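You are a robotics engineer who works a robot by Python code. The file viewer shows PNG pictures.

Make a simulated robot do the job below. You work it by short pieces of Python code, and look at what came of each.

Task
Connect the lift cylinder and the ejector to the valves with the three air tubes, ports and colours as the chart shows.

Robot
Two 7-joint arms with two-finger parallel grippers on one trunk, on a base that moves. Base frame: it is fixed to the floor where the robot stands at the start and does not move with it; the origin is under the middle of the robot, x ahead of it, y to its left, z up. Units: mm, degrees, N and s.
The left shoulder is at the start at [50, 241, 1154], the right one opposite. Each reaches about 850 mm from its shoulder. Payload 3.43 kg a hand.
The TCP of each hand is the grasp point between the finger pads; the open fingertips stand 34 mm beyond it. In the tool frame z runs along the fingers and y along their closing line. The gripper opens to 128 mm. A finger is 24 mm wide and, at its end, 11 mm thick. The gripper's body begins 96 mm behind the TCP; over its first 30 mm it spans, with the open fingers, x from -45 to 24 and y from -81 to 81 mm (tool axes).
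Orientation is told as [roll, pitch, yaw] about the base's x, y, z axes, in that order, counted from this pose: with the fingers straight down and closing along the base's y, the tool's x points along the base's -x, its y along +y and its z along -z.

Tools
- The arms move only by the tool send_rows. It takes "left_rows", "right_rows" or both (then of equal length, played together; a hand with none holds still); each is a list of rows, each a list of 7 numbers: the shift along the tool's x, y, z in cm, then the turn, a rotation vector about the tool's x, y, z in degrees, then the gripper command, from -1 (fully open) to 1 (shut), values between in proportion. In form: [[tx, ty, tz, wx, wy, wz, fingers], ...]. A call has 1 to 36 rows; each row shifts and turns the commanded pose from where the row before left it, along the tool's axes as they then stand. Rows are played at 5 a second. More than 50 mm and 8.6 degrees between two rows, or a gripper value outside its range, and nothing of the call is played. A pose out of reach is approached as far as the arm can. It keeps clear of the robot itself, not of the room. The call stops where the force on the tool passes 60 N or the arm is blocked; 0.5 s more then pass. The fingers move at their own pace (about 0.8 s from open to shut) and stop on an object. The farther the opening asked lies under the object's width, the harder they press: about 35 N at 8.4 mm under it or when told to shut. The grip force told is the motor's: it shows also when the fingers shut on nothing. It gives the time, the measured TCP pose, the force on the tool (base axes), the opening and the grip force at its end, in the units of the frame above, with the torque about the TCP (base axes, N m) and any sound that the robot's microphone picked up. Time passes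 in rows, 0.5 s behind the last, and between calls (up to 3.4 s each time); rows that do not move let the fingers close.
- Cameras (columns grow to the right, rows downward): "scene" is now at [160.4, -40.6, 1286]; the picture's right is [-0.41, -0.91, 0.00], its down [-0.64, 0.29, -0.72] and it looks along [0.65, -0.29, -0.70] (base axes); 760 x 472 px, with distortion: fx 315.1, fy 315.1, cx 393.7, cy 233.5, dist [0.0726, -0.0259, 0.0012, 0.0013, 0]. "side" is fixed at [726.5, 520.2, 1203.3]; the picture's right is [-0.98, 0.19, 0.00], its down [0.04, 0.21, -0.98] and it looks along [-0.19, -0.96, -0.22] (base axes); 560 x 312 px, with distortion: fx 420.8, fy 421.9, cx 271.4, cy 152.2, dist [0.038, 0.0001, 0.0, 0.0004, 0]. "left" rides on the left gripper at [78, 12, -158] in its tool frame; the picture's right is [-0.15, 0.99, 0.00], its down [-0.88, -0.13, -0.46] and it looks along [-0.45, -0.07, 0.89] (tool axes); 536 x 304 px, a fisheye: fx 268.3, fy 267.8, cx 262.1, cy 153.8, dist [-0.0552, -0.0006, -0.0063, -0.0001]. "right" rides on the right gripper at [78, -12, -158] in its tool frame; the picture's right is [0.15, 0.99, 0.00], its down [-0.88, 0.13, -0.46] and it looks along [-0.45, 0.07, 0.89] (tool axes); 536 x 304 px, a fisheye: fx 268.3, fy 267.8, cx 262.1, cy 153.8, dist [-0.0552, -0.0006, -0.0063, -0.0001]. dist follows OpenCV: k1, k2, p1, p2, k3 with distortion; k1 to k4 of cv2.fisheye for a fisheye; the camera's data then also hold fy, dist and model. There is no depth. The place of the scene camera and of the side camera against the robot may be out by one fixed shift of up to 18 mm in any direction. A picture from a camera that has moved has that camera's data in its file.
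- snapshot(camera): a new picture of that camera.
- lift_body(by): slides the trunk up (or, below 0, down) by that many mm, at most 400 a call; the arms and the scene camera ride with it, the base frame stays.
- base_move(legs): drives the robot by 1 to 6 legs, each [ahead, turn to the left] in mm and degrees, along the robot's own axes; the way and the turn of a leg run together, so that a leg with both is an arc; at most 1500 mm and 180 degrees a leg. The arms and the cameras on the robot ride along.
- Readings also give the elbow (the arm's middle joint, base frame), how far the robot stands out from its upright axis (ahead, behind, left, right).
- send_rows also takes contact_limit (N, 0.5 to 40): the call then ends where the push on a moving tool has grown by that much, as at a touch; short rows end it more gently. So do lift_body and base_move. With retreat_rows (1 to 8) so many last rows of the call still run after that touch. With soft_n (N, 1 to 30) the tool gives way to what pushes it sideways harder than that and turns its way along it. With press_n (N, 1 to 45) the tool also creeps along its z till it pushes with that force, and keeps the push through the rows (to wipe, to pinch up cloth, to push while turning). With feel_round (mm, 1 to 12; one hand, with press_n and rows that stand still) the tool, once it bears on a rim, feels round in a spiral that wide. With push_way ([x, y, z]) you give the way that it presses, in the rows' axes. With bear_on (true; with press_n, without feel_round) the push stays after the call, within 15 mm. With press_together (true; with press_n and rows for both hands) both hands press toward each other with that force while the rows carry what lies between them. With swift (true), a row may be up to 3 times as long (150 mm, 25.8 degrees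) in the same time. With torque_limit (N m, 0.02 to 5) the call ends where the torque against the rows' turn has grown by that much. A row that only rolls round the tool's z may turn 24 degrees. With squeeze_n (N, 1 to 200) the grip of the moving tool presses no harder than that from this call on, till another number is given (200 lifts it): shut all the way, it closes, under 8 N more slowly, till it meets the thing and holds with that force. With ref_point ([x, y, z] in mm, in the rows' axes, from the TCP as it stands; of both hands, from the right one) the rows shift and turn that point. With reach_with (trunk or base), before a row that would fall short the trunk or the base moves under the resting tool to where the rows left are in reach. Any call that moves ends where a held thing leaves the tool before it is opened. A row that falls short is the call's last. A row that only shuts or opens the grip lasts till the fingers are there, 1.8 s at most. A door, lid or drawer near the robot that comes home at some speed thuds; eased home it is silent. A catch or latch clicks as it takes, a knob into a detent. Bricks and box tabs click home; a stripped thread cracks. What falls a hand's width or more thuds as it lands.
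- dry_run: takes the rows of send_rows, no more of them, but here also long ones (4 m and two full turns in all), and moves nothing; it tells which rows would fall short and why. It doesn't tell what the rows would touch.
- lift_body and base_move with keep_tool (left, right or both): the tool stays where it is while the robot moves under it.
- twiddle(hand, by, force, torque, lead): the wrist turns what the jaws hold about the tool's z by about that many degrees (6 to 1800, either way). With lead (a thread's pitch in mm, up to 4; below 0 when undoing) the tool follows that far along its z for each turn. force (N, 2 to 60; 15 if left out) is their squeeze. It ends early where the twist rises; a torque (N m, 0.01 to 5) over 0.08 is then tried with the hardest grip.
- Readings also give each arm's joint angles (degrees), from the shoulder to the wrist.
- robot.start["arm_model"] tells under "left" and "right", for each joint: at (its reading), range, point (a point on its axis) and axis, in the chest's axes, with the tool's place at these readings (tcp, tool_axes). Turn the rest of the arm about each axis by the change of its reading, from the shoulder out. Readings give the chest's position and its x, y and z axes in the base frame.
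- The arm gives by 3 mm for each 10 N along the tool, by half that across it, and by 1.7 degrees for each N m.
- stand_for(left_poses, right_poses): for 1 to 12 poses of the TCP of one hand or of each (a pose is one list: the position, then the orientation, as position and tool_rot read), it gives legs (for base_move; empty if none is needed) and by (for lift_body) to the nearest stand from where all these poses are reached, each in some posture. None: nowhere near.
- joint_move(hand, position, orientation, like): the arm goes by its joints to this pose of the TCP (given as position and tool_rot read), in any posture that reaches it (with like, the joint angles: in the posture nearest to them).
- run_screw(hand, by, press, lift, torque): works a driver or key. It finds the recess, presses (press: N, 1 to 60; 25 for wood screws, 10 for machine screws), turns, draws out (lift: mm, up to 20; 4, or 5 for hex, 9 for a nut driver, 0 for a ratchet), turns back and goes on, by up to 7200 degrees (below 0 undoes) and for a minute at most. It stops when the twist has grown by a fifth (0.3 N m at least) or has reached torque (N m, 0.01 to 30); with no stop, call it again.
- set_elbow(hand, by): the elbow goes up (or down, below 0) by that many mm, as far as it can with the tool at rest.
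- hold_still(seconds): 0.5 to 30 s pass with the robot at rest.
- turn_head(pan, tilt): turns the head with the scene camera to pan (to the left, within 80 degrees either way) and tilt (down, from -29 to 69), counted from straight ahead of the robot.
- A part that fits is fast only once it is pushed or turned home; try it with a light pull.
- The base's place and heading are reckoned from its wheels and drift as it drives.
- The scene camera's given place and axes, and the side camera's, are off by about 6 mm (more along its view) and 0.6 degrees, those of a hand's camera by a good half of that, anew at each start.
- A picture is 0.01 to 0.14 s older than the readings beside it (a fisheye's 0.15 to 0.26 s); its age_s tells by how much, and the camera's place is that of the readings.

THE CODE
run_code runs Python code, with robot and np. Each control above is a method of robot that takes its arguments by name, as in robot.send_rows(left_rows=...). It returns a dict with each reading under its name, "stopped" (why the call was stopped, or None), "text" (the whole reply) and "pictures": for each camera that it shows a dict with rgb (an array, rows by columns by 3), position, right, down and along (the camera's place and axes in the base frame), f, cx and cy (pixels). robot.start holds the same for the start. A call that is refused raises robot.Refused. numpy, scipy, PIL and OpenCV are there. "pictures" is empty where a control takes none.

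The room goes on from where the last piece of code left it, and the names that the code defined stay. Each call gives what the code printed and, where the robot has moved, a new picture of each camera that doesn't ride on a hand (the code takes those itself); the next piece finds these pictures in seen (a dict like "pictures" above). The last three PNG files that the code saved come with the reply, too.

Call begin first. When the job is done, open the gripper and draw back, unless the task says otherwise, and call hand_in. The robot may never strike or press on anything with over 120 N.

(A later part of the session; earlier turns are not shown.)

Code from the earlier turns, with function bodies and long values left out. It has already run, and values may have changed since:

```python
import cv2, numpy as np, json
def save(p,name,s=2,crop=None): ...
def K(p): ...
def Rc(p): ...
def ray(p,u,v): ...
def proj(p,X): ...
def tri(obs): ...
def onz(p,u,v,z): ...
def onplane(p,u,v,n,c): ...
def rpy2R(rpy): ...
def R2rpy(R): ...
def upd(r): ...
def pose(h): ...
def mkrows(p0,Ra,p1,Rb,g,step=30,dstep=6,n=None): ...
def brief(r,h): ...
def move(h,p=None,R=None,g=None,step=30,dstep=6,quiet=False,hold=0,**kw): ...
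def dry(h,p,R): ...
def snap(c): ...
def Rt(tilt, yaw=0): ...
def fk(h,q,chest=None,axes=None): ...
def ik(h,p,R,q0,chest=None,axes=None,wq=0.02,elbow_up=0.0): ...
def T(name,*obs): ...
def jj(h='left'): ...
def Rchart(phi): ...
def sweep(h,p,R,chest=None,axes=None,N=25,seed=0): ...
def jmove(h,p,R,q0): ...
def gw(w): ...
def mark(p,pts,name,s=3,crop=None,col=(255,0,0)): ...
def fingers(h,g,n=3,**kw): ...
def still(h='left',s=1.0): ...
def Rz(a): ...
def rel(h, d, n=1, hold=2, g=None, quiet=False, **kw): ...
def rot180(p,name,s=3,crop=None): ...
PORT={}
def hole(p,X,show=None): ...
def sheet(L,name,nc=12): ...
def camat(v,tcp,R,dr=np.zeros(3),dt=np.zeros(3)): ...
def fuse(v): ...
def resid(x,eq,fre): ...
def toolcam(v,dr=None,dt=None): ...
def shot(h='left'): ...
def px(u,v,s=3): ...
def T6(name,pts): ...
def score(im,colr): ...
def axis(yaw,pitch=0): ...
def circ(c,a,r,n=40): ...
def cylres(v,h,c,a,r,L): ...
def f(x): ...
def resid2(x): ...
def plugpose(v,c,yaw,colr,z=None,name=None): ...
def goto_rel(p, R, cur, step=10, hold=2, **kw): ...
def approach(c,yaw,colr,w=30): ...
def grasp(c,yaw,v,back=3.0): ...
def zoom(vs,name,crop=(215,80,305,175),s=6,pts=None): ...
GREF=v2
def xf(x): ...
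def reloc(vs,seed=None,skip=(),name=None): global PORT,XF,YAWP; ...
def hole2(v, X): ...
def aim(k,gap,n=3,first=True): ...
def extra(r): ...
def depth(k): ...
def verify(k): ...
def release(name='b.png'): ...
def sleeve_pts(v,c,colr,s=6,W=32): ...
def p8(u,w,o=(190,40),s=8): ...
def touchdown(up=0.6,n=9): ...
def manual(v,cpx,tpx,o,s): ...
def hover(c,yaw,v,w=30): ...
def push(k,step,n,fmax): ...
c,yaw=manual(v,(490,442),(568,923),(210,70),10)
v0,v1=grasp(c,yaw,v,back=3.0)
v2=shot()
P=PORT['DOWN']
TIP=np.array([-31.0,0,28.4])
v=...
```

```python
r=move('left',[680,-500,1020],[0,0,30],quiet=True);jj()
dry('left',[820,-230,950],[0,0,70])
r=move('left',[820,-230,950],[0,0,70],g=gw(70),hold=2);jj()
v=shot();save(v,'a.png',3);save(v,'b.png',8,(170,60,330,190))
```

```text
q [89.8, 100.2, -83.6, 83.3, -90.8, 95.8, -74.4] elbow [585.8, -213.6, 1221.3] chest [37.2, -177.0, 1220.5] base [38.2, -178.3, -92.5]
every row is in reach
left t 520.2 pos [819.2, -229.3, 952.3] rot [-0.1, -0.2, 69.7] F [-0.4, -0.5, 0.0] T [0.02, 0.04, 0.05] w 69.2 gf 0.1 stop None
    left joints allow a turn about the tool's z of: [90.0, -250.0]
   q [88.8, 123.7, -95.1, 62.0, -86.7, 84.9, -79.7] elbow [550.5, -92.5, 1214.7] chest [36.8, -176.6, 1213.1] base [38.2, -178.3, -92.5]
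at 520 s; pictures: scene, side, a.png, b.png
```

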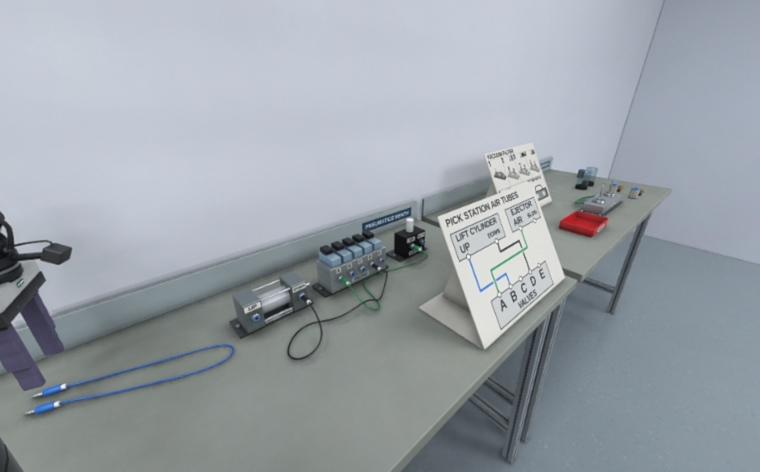

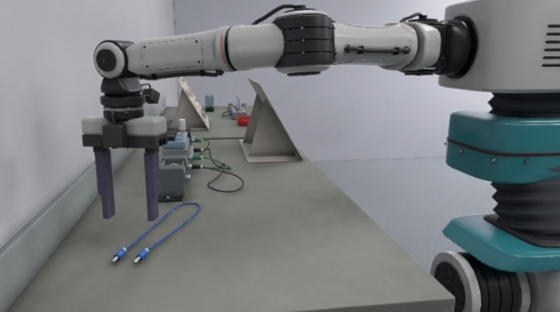

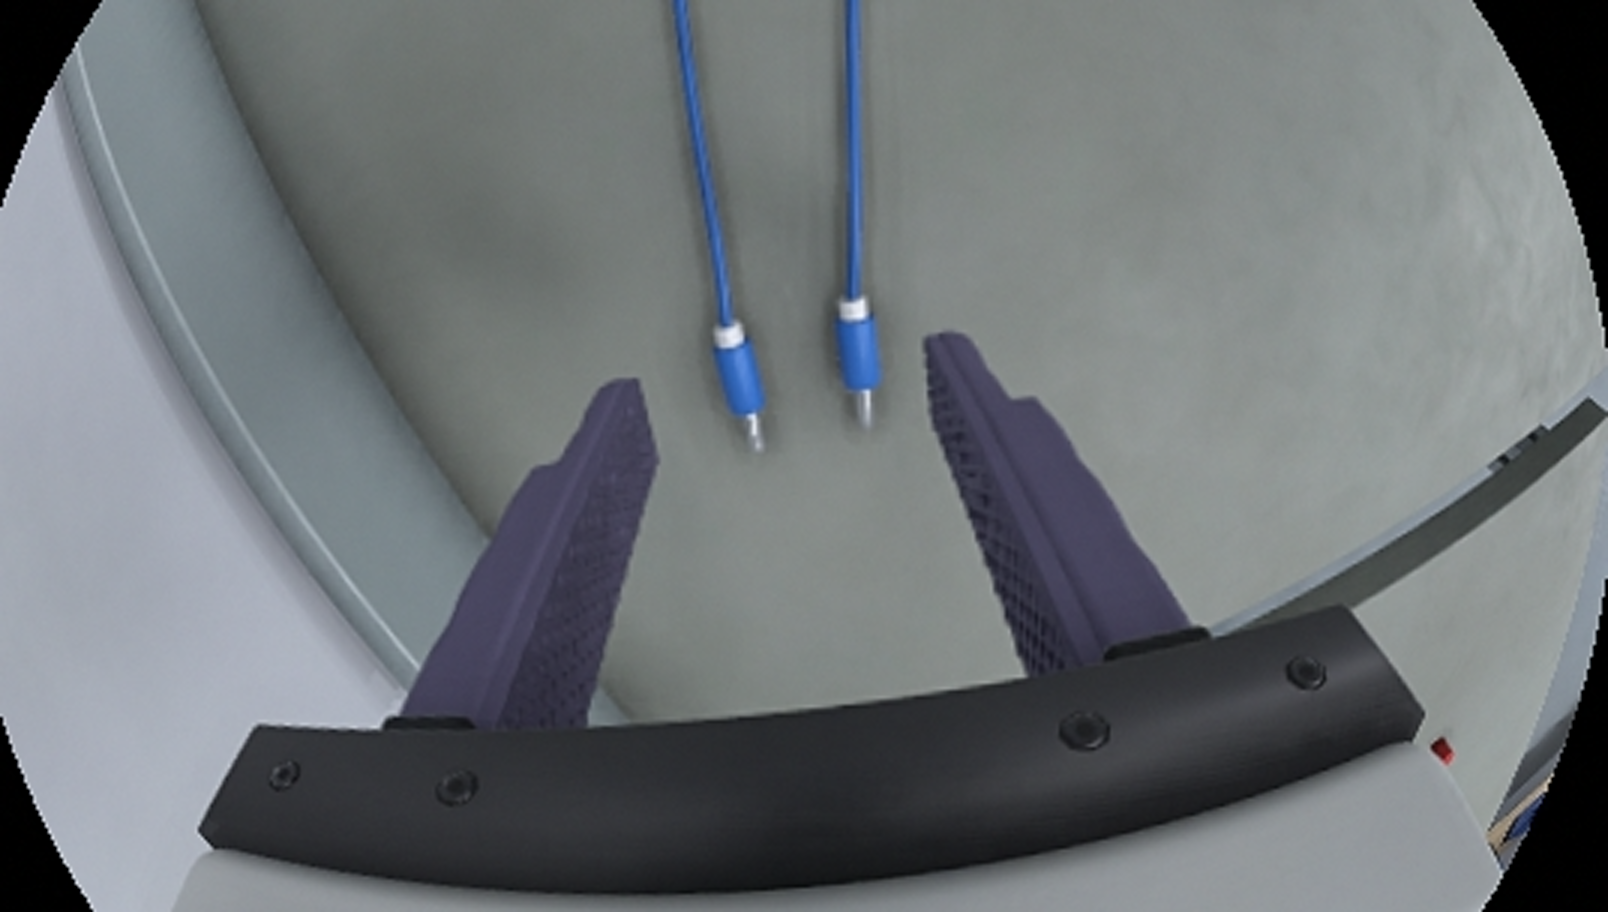

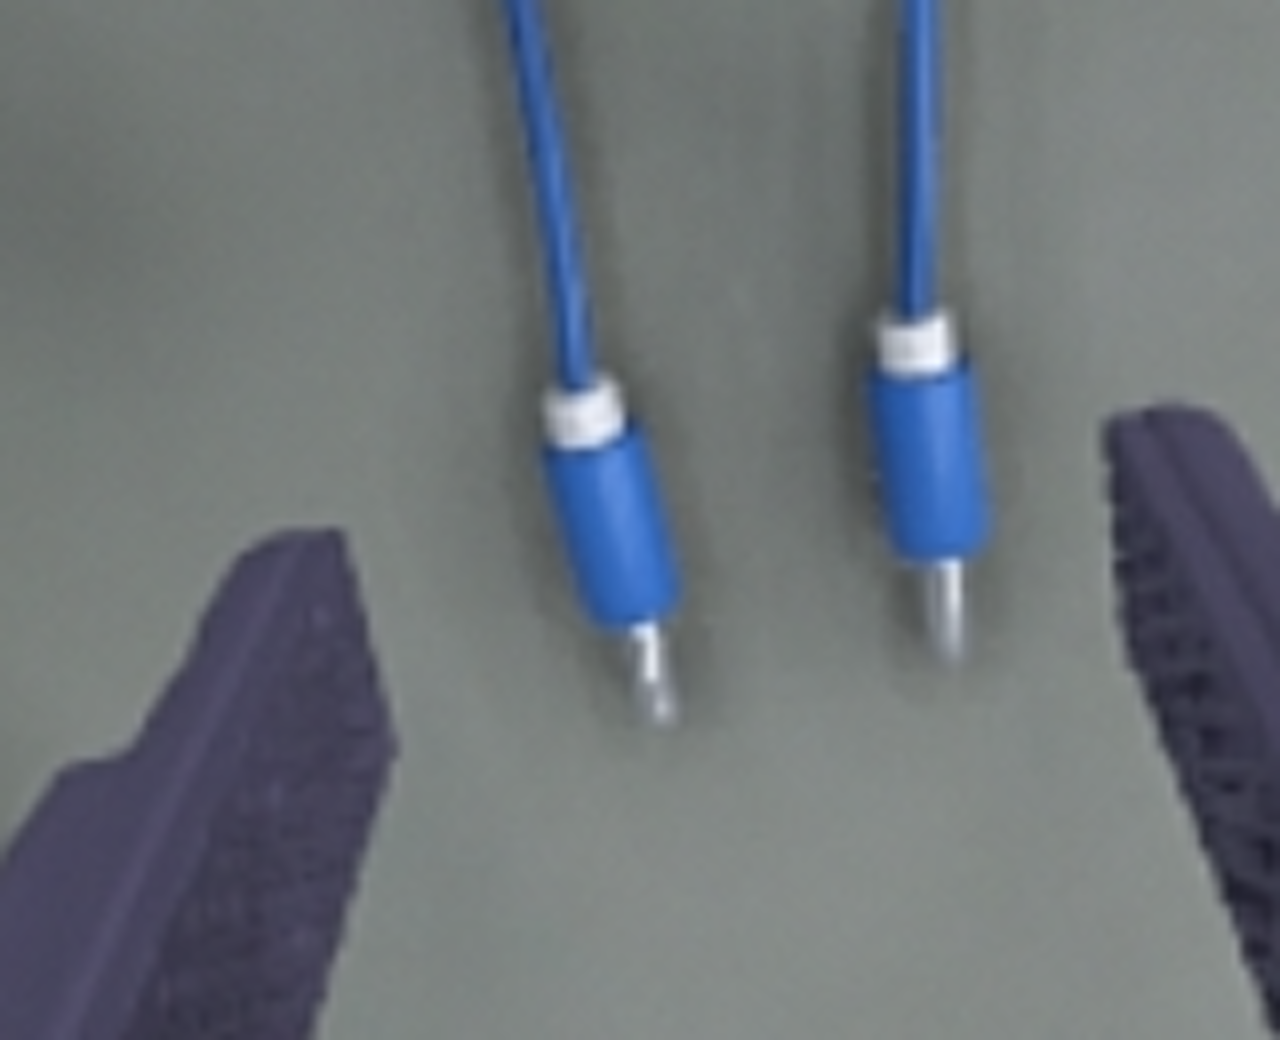

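```python
c,yaw=manual(v,(917,345),(950,665),(170,60),8)
c,yaw2,v=approach(c,yaw,'blue',w=30)
yaw=(yaw+yaw2)/2
v0,v1=grasp(c,yaw,v,back=3.0)
r=rel('left',[0,0,30],n=3);v2=shot();HREF=v2;jj()
zoom([GREF,v0,v2],'b.png',pts=[TIP])
```

```text
plug [ 803.2 -209.4  856.1] yaw 68.5 len 43.1
plug [ 803.  -209.2  856.1] yaw 69.3 r 6.3 L 22.5 res 0.20 in tool [-12.3  22.1  96.9]
  -> [802.2, -210.6, 903.9] [0.4, 0.1, 69.6] [-0.2, -0.8, 0.2]  []
plug [ 802.8 -208.1  856.1] yaw 69.0 r 6.2 L 22.2 res 0.23 in tool [-2.1  0.8 48.1]
  -> [802.4, -212.3, 885.7] [0.3, 0.2, 68.6] [0.2, 0.1, 1.3]  []
touch [802.2, -211.8, 884.9] [-0.23, 0.01, 1.57]
   [802.2, -211.7, 884.9] [0.4, 0.1, 68.7] F [0.7, -0.2, 0.8] T [0.01, -0.01, 0.01] w 29.4  []
left t 528.6 pos [802.2, -211.7, 885.0] rot [0.4, 0.1, 68.7] F [0.3, 0.7, -0.6] T [0.05, 0.05, 0.04] w 17.7 gf 0.0 stop None
    left joints allow a turn about the tool's z of: [90.0, -250.0]
left t 530.0 pos [802.2, -211.6, 884.9] rot [0.4, 0.1, 68.7] F [-0.7, 0.4, 0.1] T [0.0, 0.0, 0.0] w 11.5 gf 35.0 stop None
    left joints allow a turn about the tool's z of: [90.0, -250.0]
   [801.7, -211.8, 915.2] [0.1, 0.0, 68.6] F [-0.4, 0.1, -0.3] T [-0.01, -0.02, 0.01] w 11.5  []
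   q [90.5, 127.6, -102.7, 66.9, -85.3, 78.7, -80.0] elbow [543.3, -73.7, 1209.4] chest [36.9, -177.2, 1215.6] base [38.2, -178.3, -92.5]
at 531 s; pictures: scene, side, a.png, b.png
```

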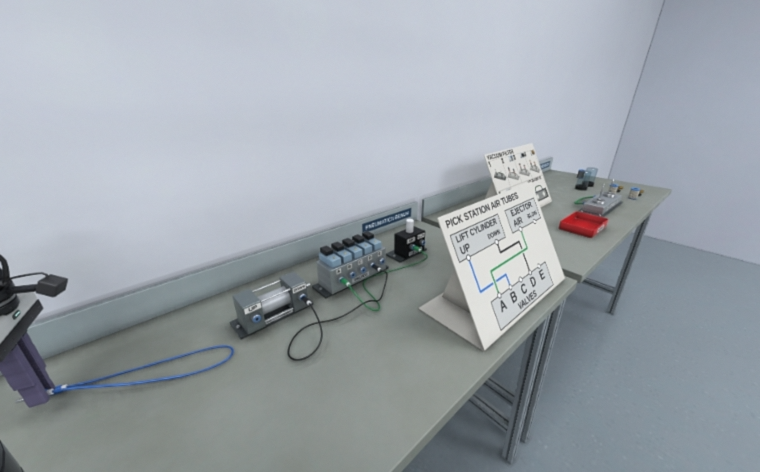

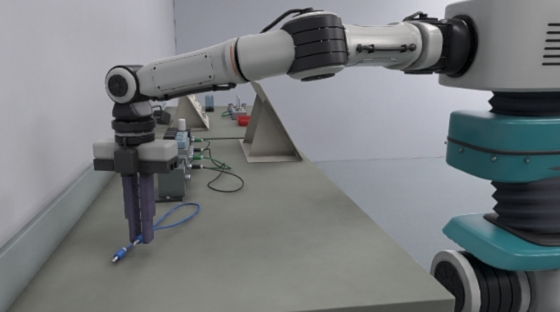

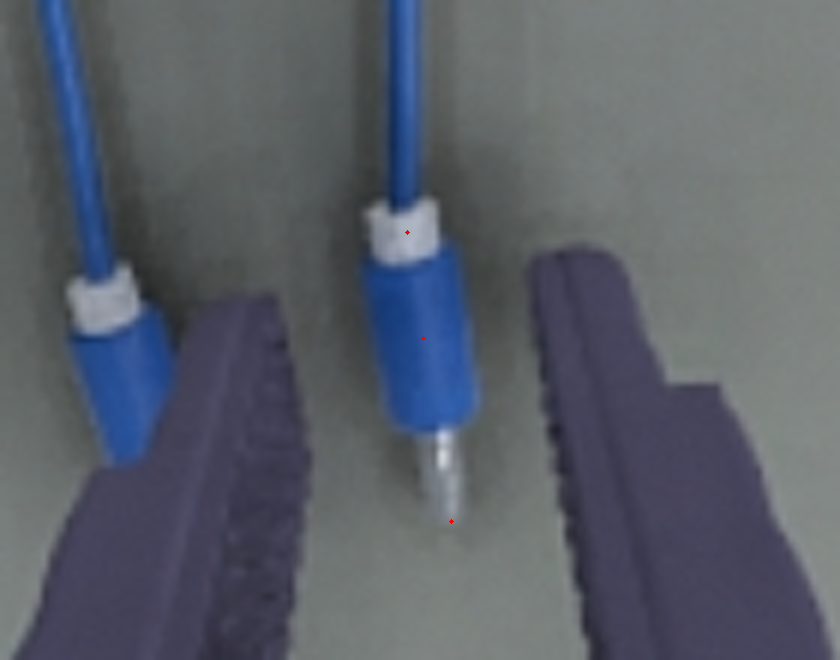

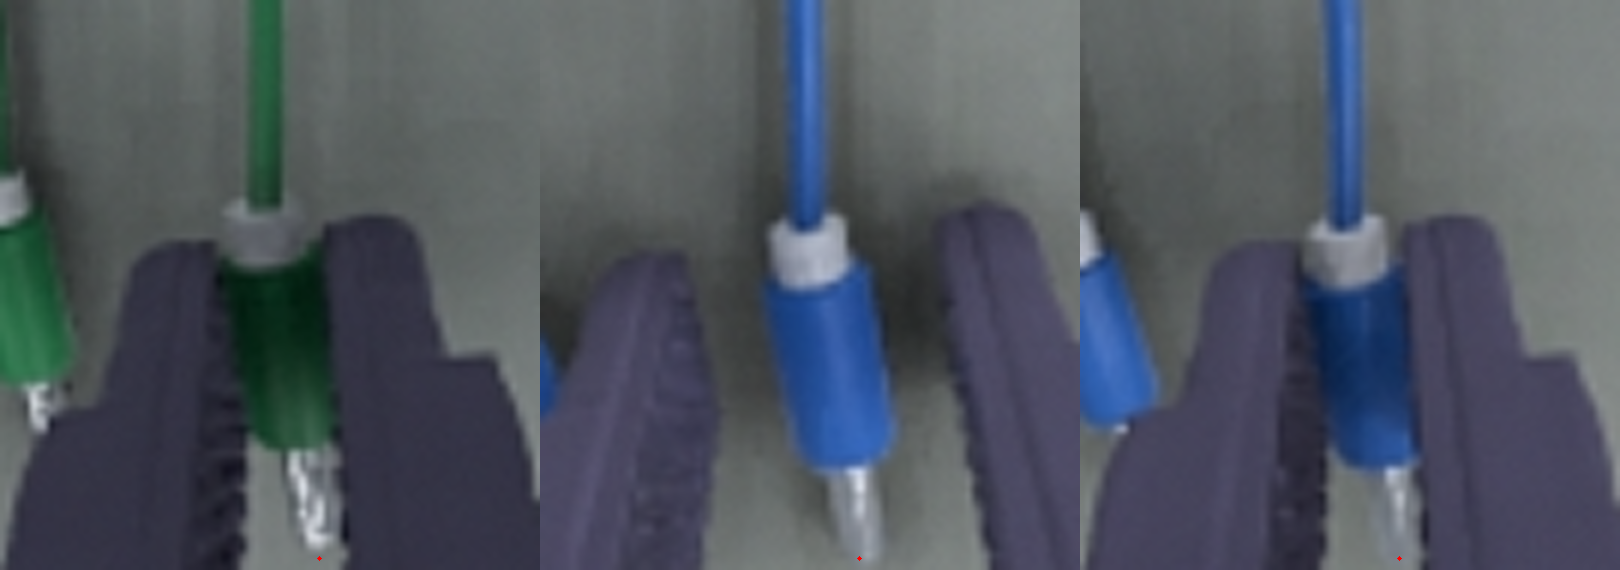

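```python
TIP=np.array([-31.8,0,28.6])
r=move('left',[720,-270,970],[0,0,50],step=15,quiet=True)
r=move('left',[590,-400,985],[0,0,10],step=15,quiet=True)
r=move('left',[590,-560,985],[0,0,-3],step=15,quiet=True);jj()
save(snap('side'),'b.png',5,(60,130,330,290))
r=upd(robot.base_move(legs=[[210,0]],contact_limit=6));brief(r,'left');jj()
P=PORT['B']
r=move('left',[P[0]-70,P[1],960],[0,0,YAWP],step=15,hold=2);jj()
v=shot();mark(v,list(PORT.values()),'a.png',3)
```

```text
q [77.5, 92.3, -78.3, 92.9, -89.8, 89.2, -89.9] elbow [585.3, -260.2, 1222.3] chest [37.2, -178.2, 1222.4] base [38.2, -178.3, -92.5]
left t 543.4 pos [579.7, -762.9, 984.2] rot [-0.2, -0.3, -3.1] F [-0.7, 0.1, 0.6] T [-0.01, 0.02, 0.03] w 11.5 gf 35.5 stop None
   q [77.5, 92.4, -78.3, 93.1, -89.8, 89.1, -89.8] elbow [575.8, -461.6, 1224.6] chest [27.8, -378.7, 1221.5] base [27.1, -377.0, -92.6]
left t 544.6 pos [623.6, -789.6, 960.1] rot [0.0, -0.1, -3.2] F [1.0, 0.7, 0.0] T [-0.01, 0.0, 0.01] w 11.5 gf 34.5 stop None
    left joints allow a turn about the tool's z of: [70.0, -270.0]
   q [75.4, 86.0, -78.9, 77.5, -90.3, 86.4, -99.2] elbow [575.4, -495.3, 1216.5] chest [27.7, -378.9, 1221.5] base [27.1, -377.0, -92.6]
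at 545 s; pictures: scene, side, b.png, a.png
```

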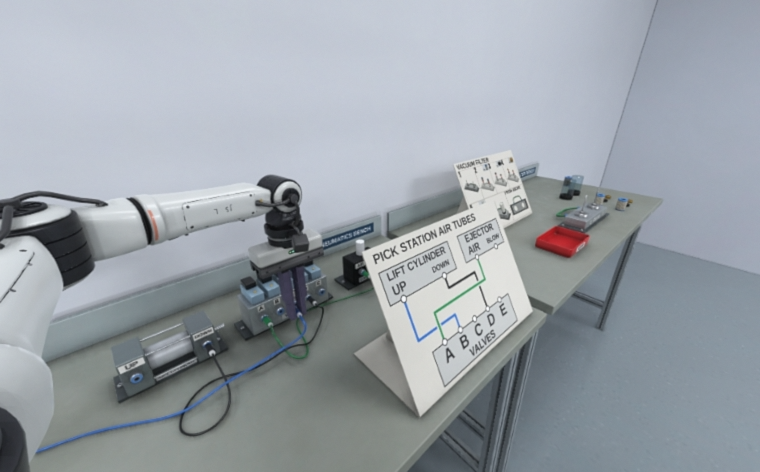

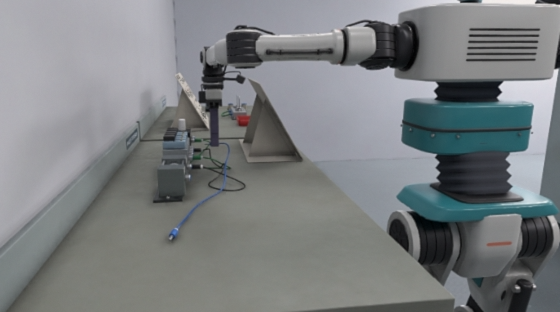

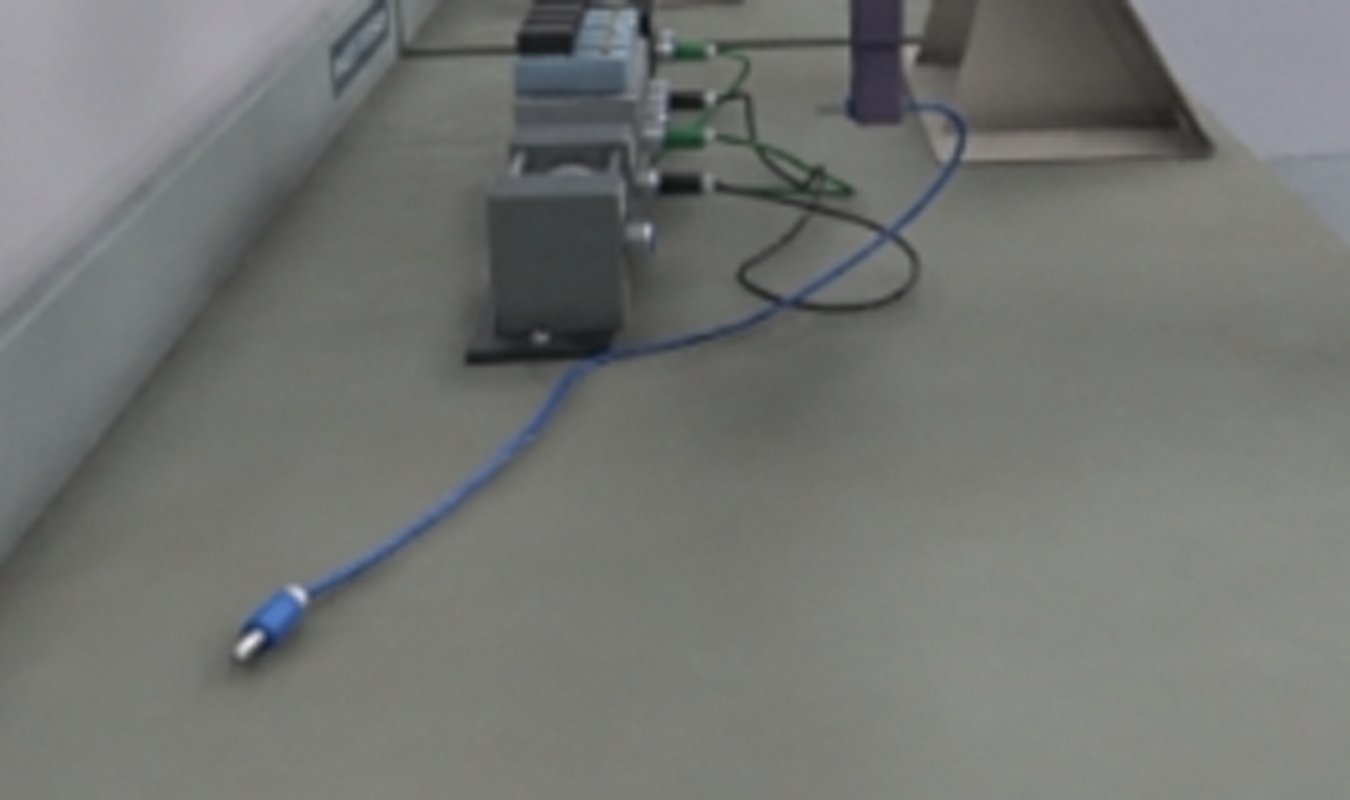

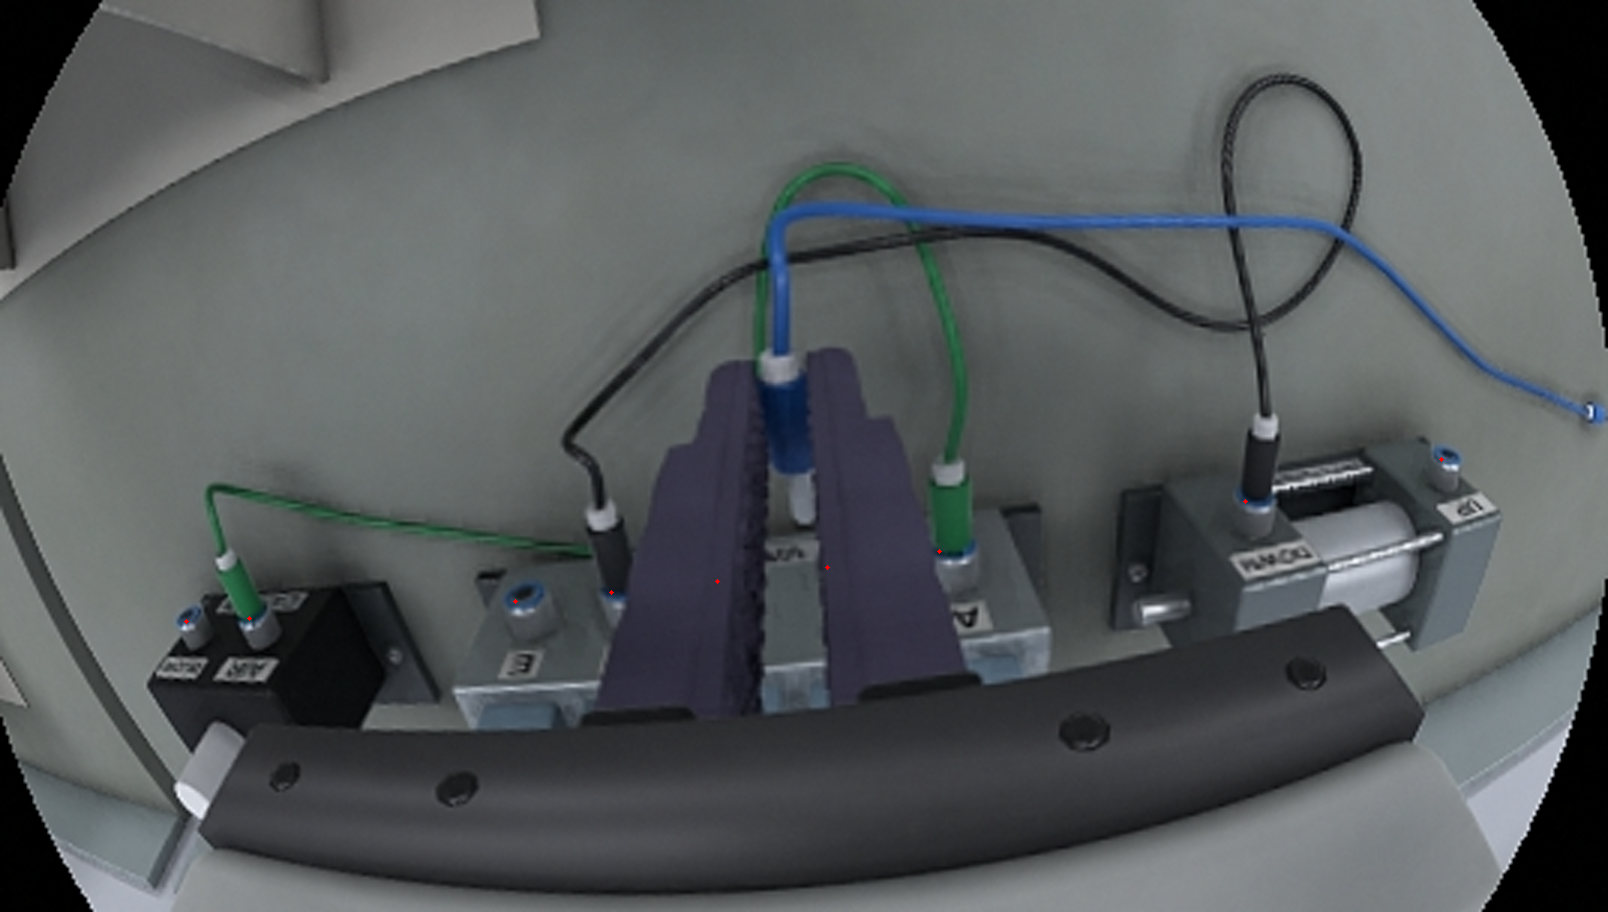

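```python
reloc([v],('E',527,594),skip=('AIR','A','B','C','D','DOWN'))
v=aim('B',7)
save(v,'b.png',5,(130,70,400,240))
```

```text
reloc [-14.37, -11.81, -0.9] yaw -3.45 [('E', [-0.0, 0.1]), ('BLOW', [0.1, -0.1]), ('UP', [-0.0, -0.0])]
  -> [651.4, -784.1, 928.3] [0.0, 0.0, -3.6] [-0.2, -0.3, -0.2]  []
  hole [ 691.9 -786.3  899.8] pred [ 690.5 -786.6  899.8] err along/side/up 1.2 0.2 -0.4 rpy [ 0.1  0.  -3.6]
  hole [ 691.2 -787.3  899.8] pred [ 690.5 -786.6  899.8] err along/side/up -0.1 -0.0 -0.2 rpy [ 0.  -0.  -3.7]
  hole [ 691.3 -787.2  899.8] pred [ 690.5 -786.6  899.8] err along/side/up -0.2 -0.1 -0.2 rpy [ 0.  -0.  -3.7]
at 549 s; pictures: scene, side, a.png, b.png
```

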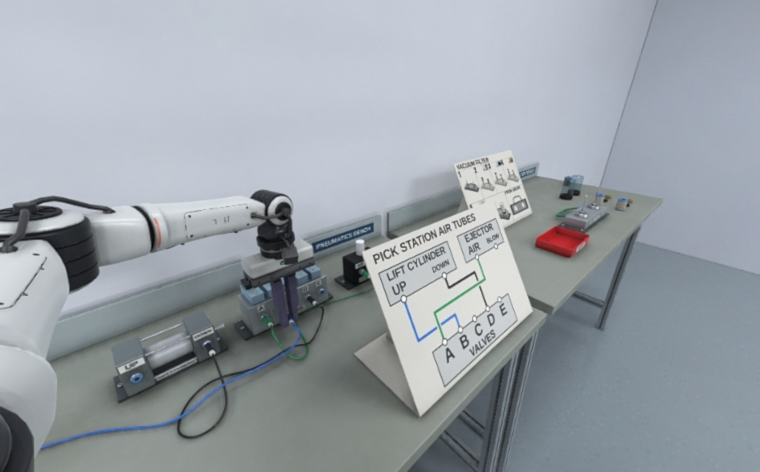

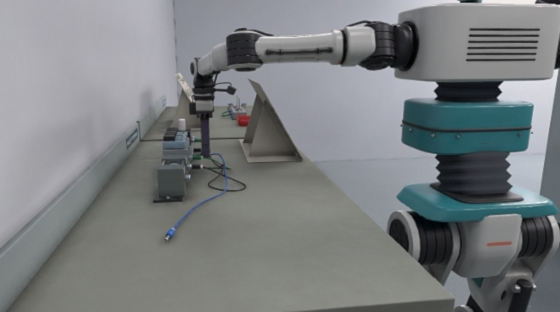

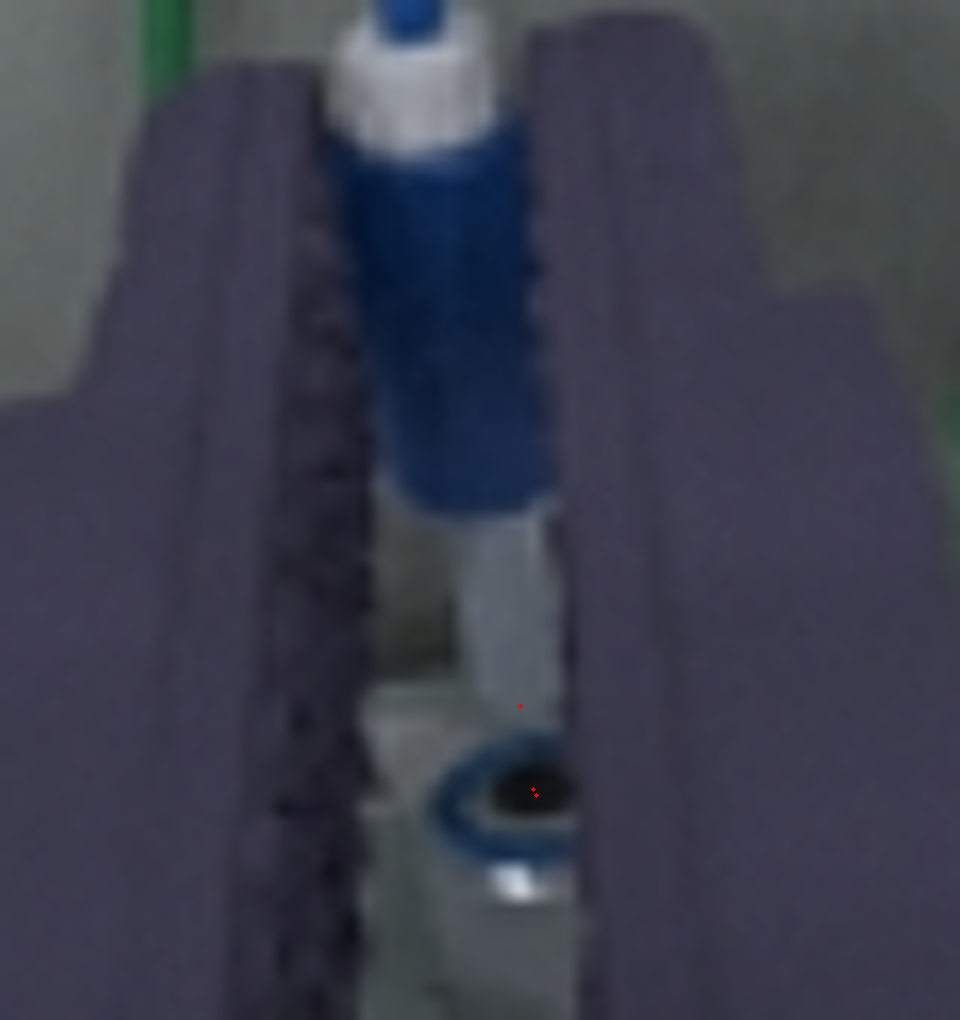

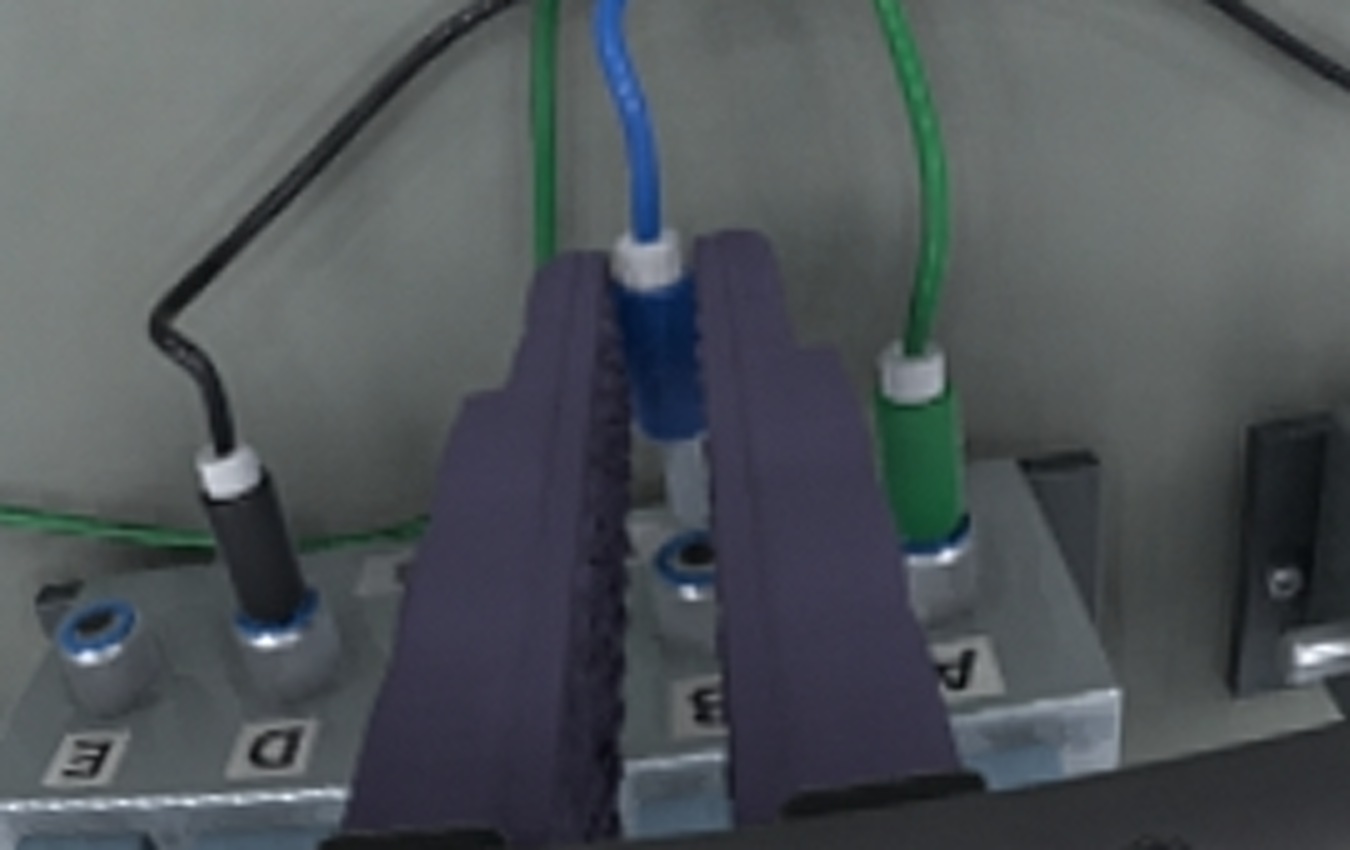

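```python
r=push('B',2.0,9,7)
if depth('B')[0]>5:
    r=push('B',1.2,18,22)
    if any('snap' in l for l in extra(r)):
        verify('B');v=release()
```

```text
d [-4.6  0.5 -0.9] F [-0.3 -0.5  0. ] T [0.02, -0.01, -0.01] w 11.5 []
  d [-3.2 -0.7 -0.8] F [-0.1 -0.1 -0.1] T [-0.03, -0.01, -0.06] w 11.5 []
  d [ 0.7 -0.5  0.3] F [-0.1 -0.   0.1] T [0.0, -0.02, -0.03] w 11.5 []
  d [ 1.8 -0.6  0.5] F [ 0.3  0.  -0.4] T [0.02, 0.0, -0.02] w 11.5 []
  d [ 5.1 -0.1 -0.3] F [ 0.   0.3 -0.4] T [0.01, 0.03, -0.02] w 11.5 []
  d [ 5.5 -0.5 -0.8] F [-1.   0.5 -1.3] T [-0.01, 0.0, 0.06] w 11.5 []
  d [ 5.9  0.5 -1.2] F [-2.9  2.  -0.5] T [0.06, 0.08, 0.11] w 11.5 []
  d [ 7.5 -1.9 -2. ] F [-4.3  1.  -0.5] T [0.05, 0.15, 0.05] w 11.5 []
  d [10.   0.4 -0.9] F [-3.1  0.8 -0.9] T [0.02, 0.13, 0.02] w 11.5 []
  d [11.3 -0.2 -1. ] F [-4.2  0.9 -0.6] T [0.07, 0.12, 0.04] w 11.5 []
  d [11.7 -0.2 -1. ] F [-5.1  1.  -0.8] T [0.03, 0.13, 0.02] w 11.5 []
  d [12.7 -1.2 -0.2] F [-7.2  1.6 -0.8] T [0.07, 0.22, 0.05] w 11.5 []
  d [13.1 -1.3 -0.2] F [-8.2  0.8 -0.9] T [0.05, 0.26, 0.08] w 11.5 []
  d [12.5 -0.2 -0.7] F [-9.3  1.5 -1.1] T [0.06, 0.31, 0.09] w 11.5 []
  d [12.8 -0.2 -0.6] F [-10.7   0.9  -1.1] T [0.04, 0.31, 0.03] w 11.5 []
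  d [12.2 -0.5 -0.3] F [-12.4   2.9   0.6] T [0.1, 0.34, 0.09] w 11.5 []
  d [12.6 -0.5 -0.4] F [-13.2   2.3   0.4] T [0.09, 0.33, 0.06] w 11.5 []
  d [17.3 -0.  -2.1] F [-9.9  0.6 -1.9] T [0.04, 0.29, 0.04] w 11.5 ['heard: snap']
  d [17.8 -0.  -2.1] F [-10.8   0.9   0.8] T [0.06, 0.26, 0.02] w 11.5 []
  d [17.8 -0.1 -2.1] F [-11.8   2.1   0.4] T [0.02, 0.29, 0.03] w 11.5 []
  d [17.8 -0.1 -2.1] F [-13.7   2.3   0.3] T [0.09, 0.31, 0.02] w 11.5 []
  d [17.5 -0.2 -1.3] F [-14.7   1.7  -1.5] T [0.06, 0.41, 0.03] w 11.5 []
 pull
  d [17.6 -0.2 -1.1] Fa -12.5 []
  d [17.6 -0.1 -1.2] Fa -9.8 []
  d [17.5 -0.2 -1.2] Fa -6.4 []
  d [17.5 -0.2 -1.2] Fa -3.1 []
  d [17.9  0.  -0.7] Fa 0.8 []
  d [17.9  0.  -0.6] Fa 1.4 []
  d [18.   0.1 -0.5] Fa 3.6 []
  d [18.  -0.  -0.5] Fa 4.6 []
  d [17.9  0.1 -0.6] Fa 6.9 []
  rest [18.   0.  -0.6] [-0.07, -2.17, 1.67]
left t 580.1 pos [676.8, -784.7, 925.7] rot [0.1, 0.1, -3.8] F [1.4, -0.2, 0.3] T [0.01, 0.03, -0.01] w 20.3 gf 0.1 stop None
    left joints allow a turn about the tool's z of: [60.0, -280.0]
   [677.7, -783.5, 953.4] [0.1, 0.1, -3.8] F [0.5, -0.2, 0.7] T [0.01, 0.0, -0.04] w 20.3  []
   [662.1, -784.0, 970.6] [0.1, 0.1, -3.8] F [0.3, 0.6, -0.2] T [-0.01, 0.01, 0.02] w 60.5  []
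at 582 s; pictures: scene, side, b.png
```

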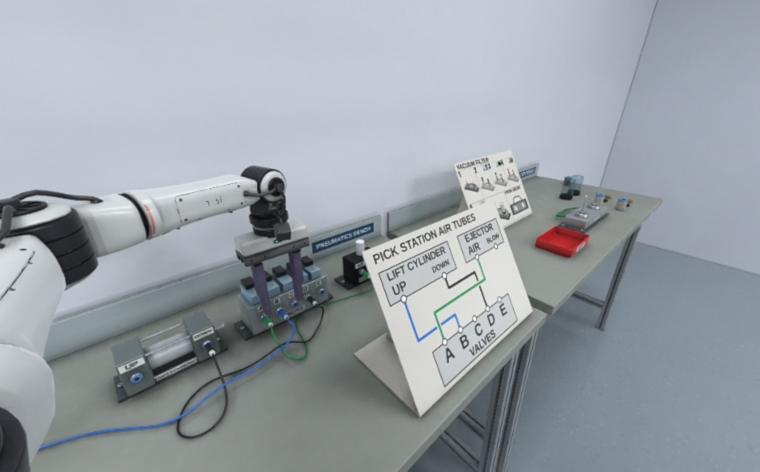

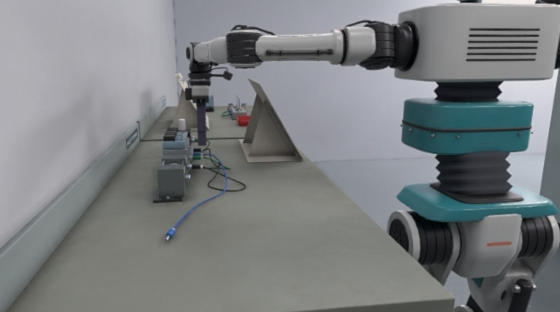

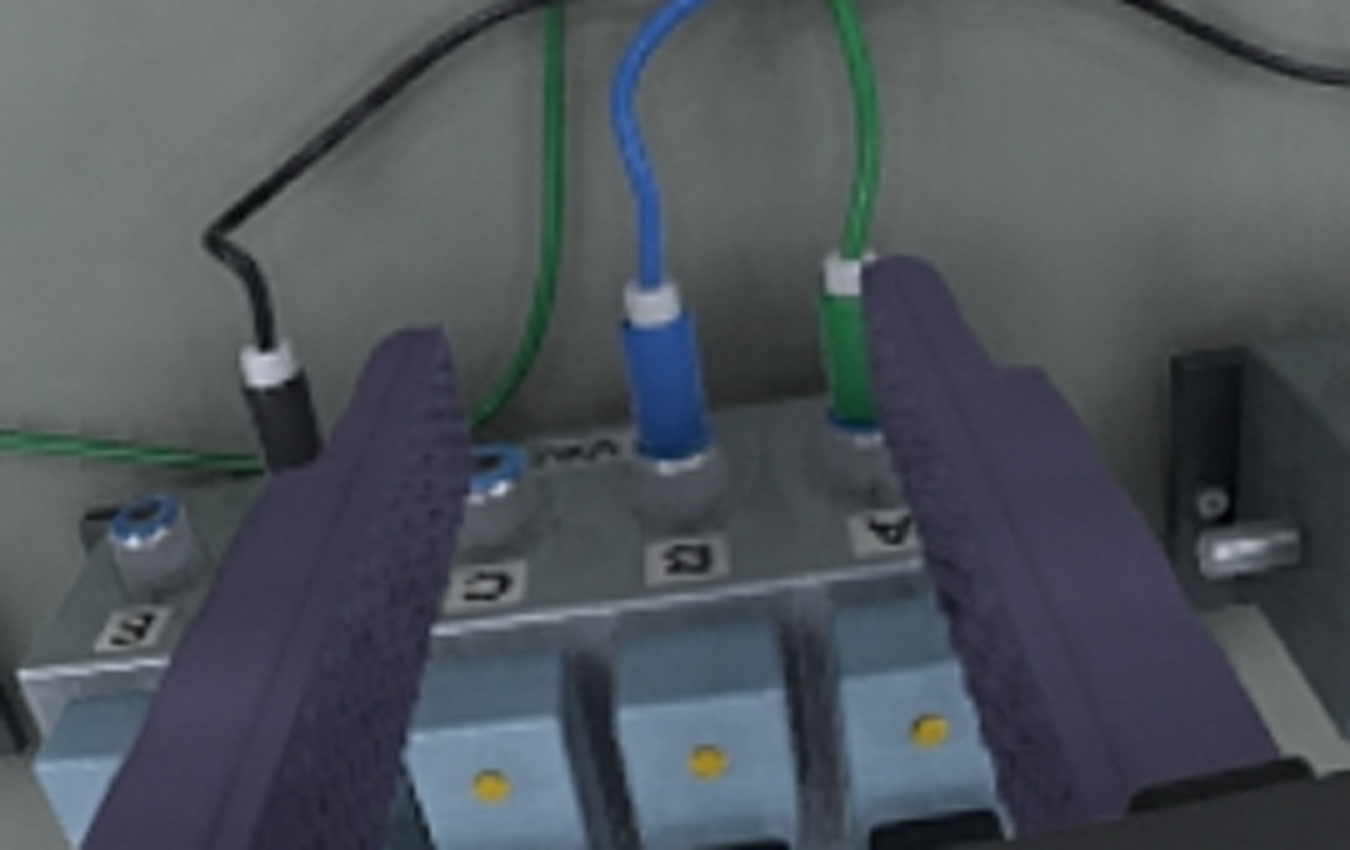

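```python
r=move('left',[660,-700,1030],[0,0,30],quiet=True)
r=move('left',[680,-620,1030],[0,0,70],quiet=True);jj()
r=upd(robot.base_move(legs=[[-190,0]]));brief(r,'left');jj()
r=move('left',[745,-295,950],[0,0,70],g=gw(80),hold=2);jj()
v=shot();save(v,'a.png',3);save(v,'b.png',8,(170,60,330,190))
```

```text
q [75.7, 115.4, -76.1, 92.0, -83.7, 90.4, -40.1] elbow [559.8, -340.3, 1259.0] chest [28.0, -377.0, 1226.7] base [27.1, -377.0, -92.6]
left t 588.4 pos [689.3, -436.0, 1030.4] rot [-0.1, 0.3, 69.9] F [0.4, 0.5, -0.4] T [-0.03, 0.02, -0.01] w 60.5 gf 0.1 stop None
   q [75.7, 115.3, -76.1, 92.0, -83.7, 90.4, -40.2] elbow [565.6, -161.4, 1257.2] chest [35.8, -196.4, 1226.2] base [33.9, -197.9, -92.5]
left t 590.3 pos [742.6, -292.3, 948.4] rot [0.3, 0.0, 69.9] F [0.3, 0.2, -0.5] T [-0.02, -0.01, -0.03] w 80.5 gf 0.1 stop None
    left joints allow a turn about the tool's z of: [110.0, -240.0]
   q [79.0, 129.2, -96.6, 86.2, -81.7, 75.6, -62.1] elbow [537.4, -92.5, 1256.2] chest [35.8, -196.0, 1224.2] base [36.4, -195.4, -92.5]
at 590 s; pictures: scene, side, a.png, b.png
```

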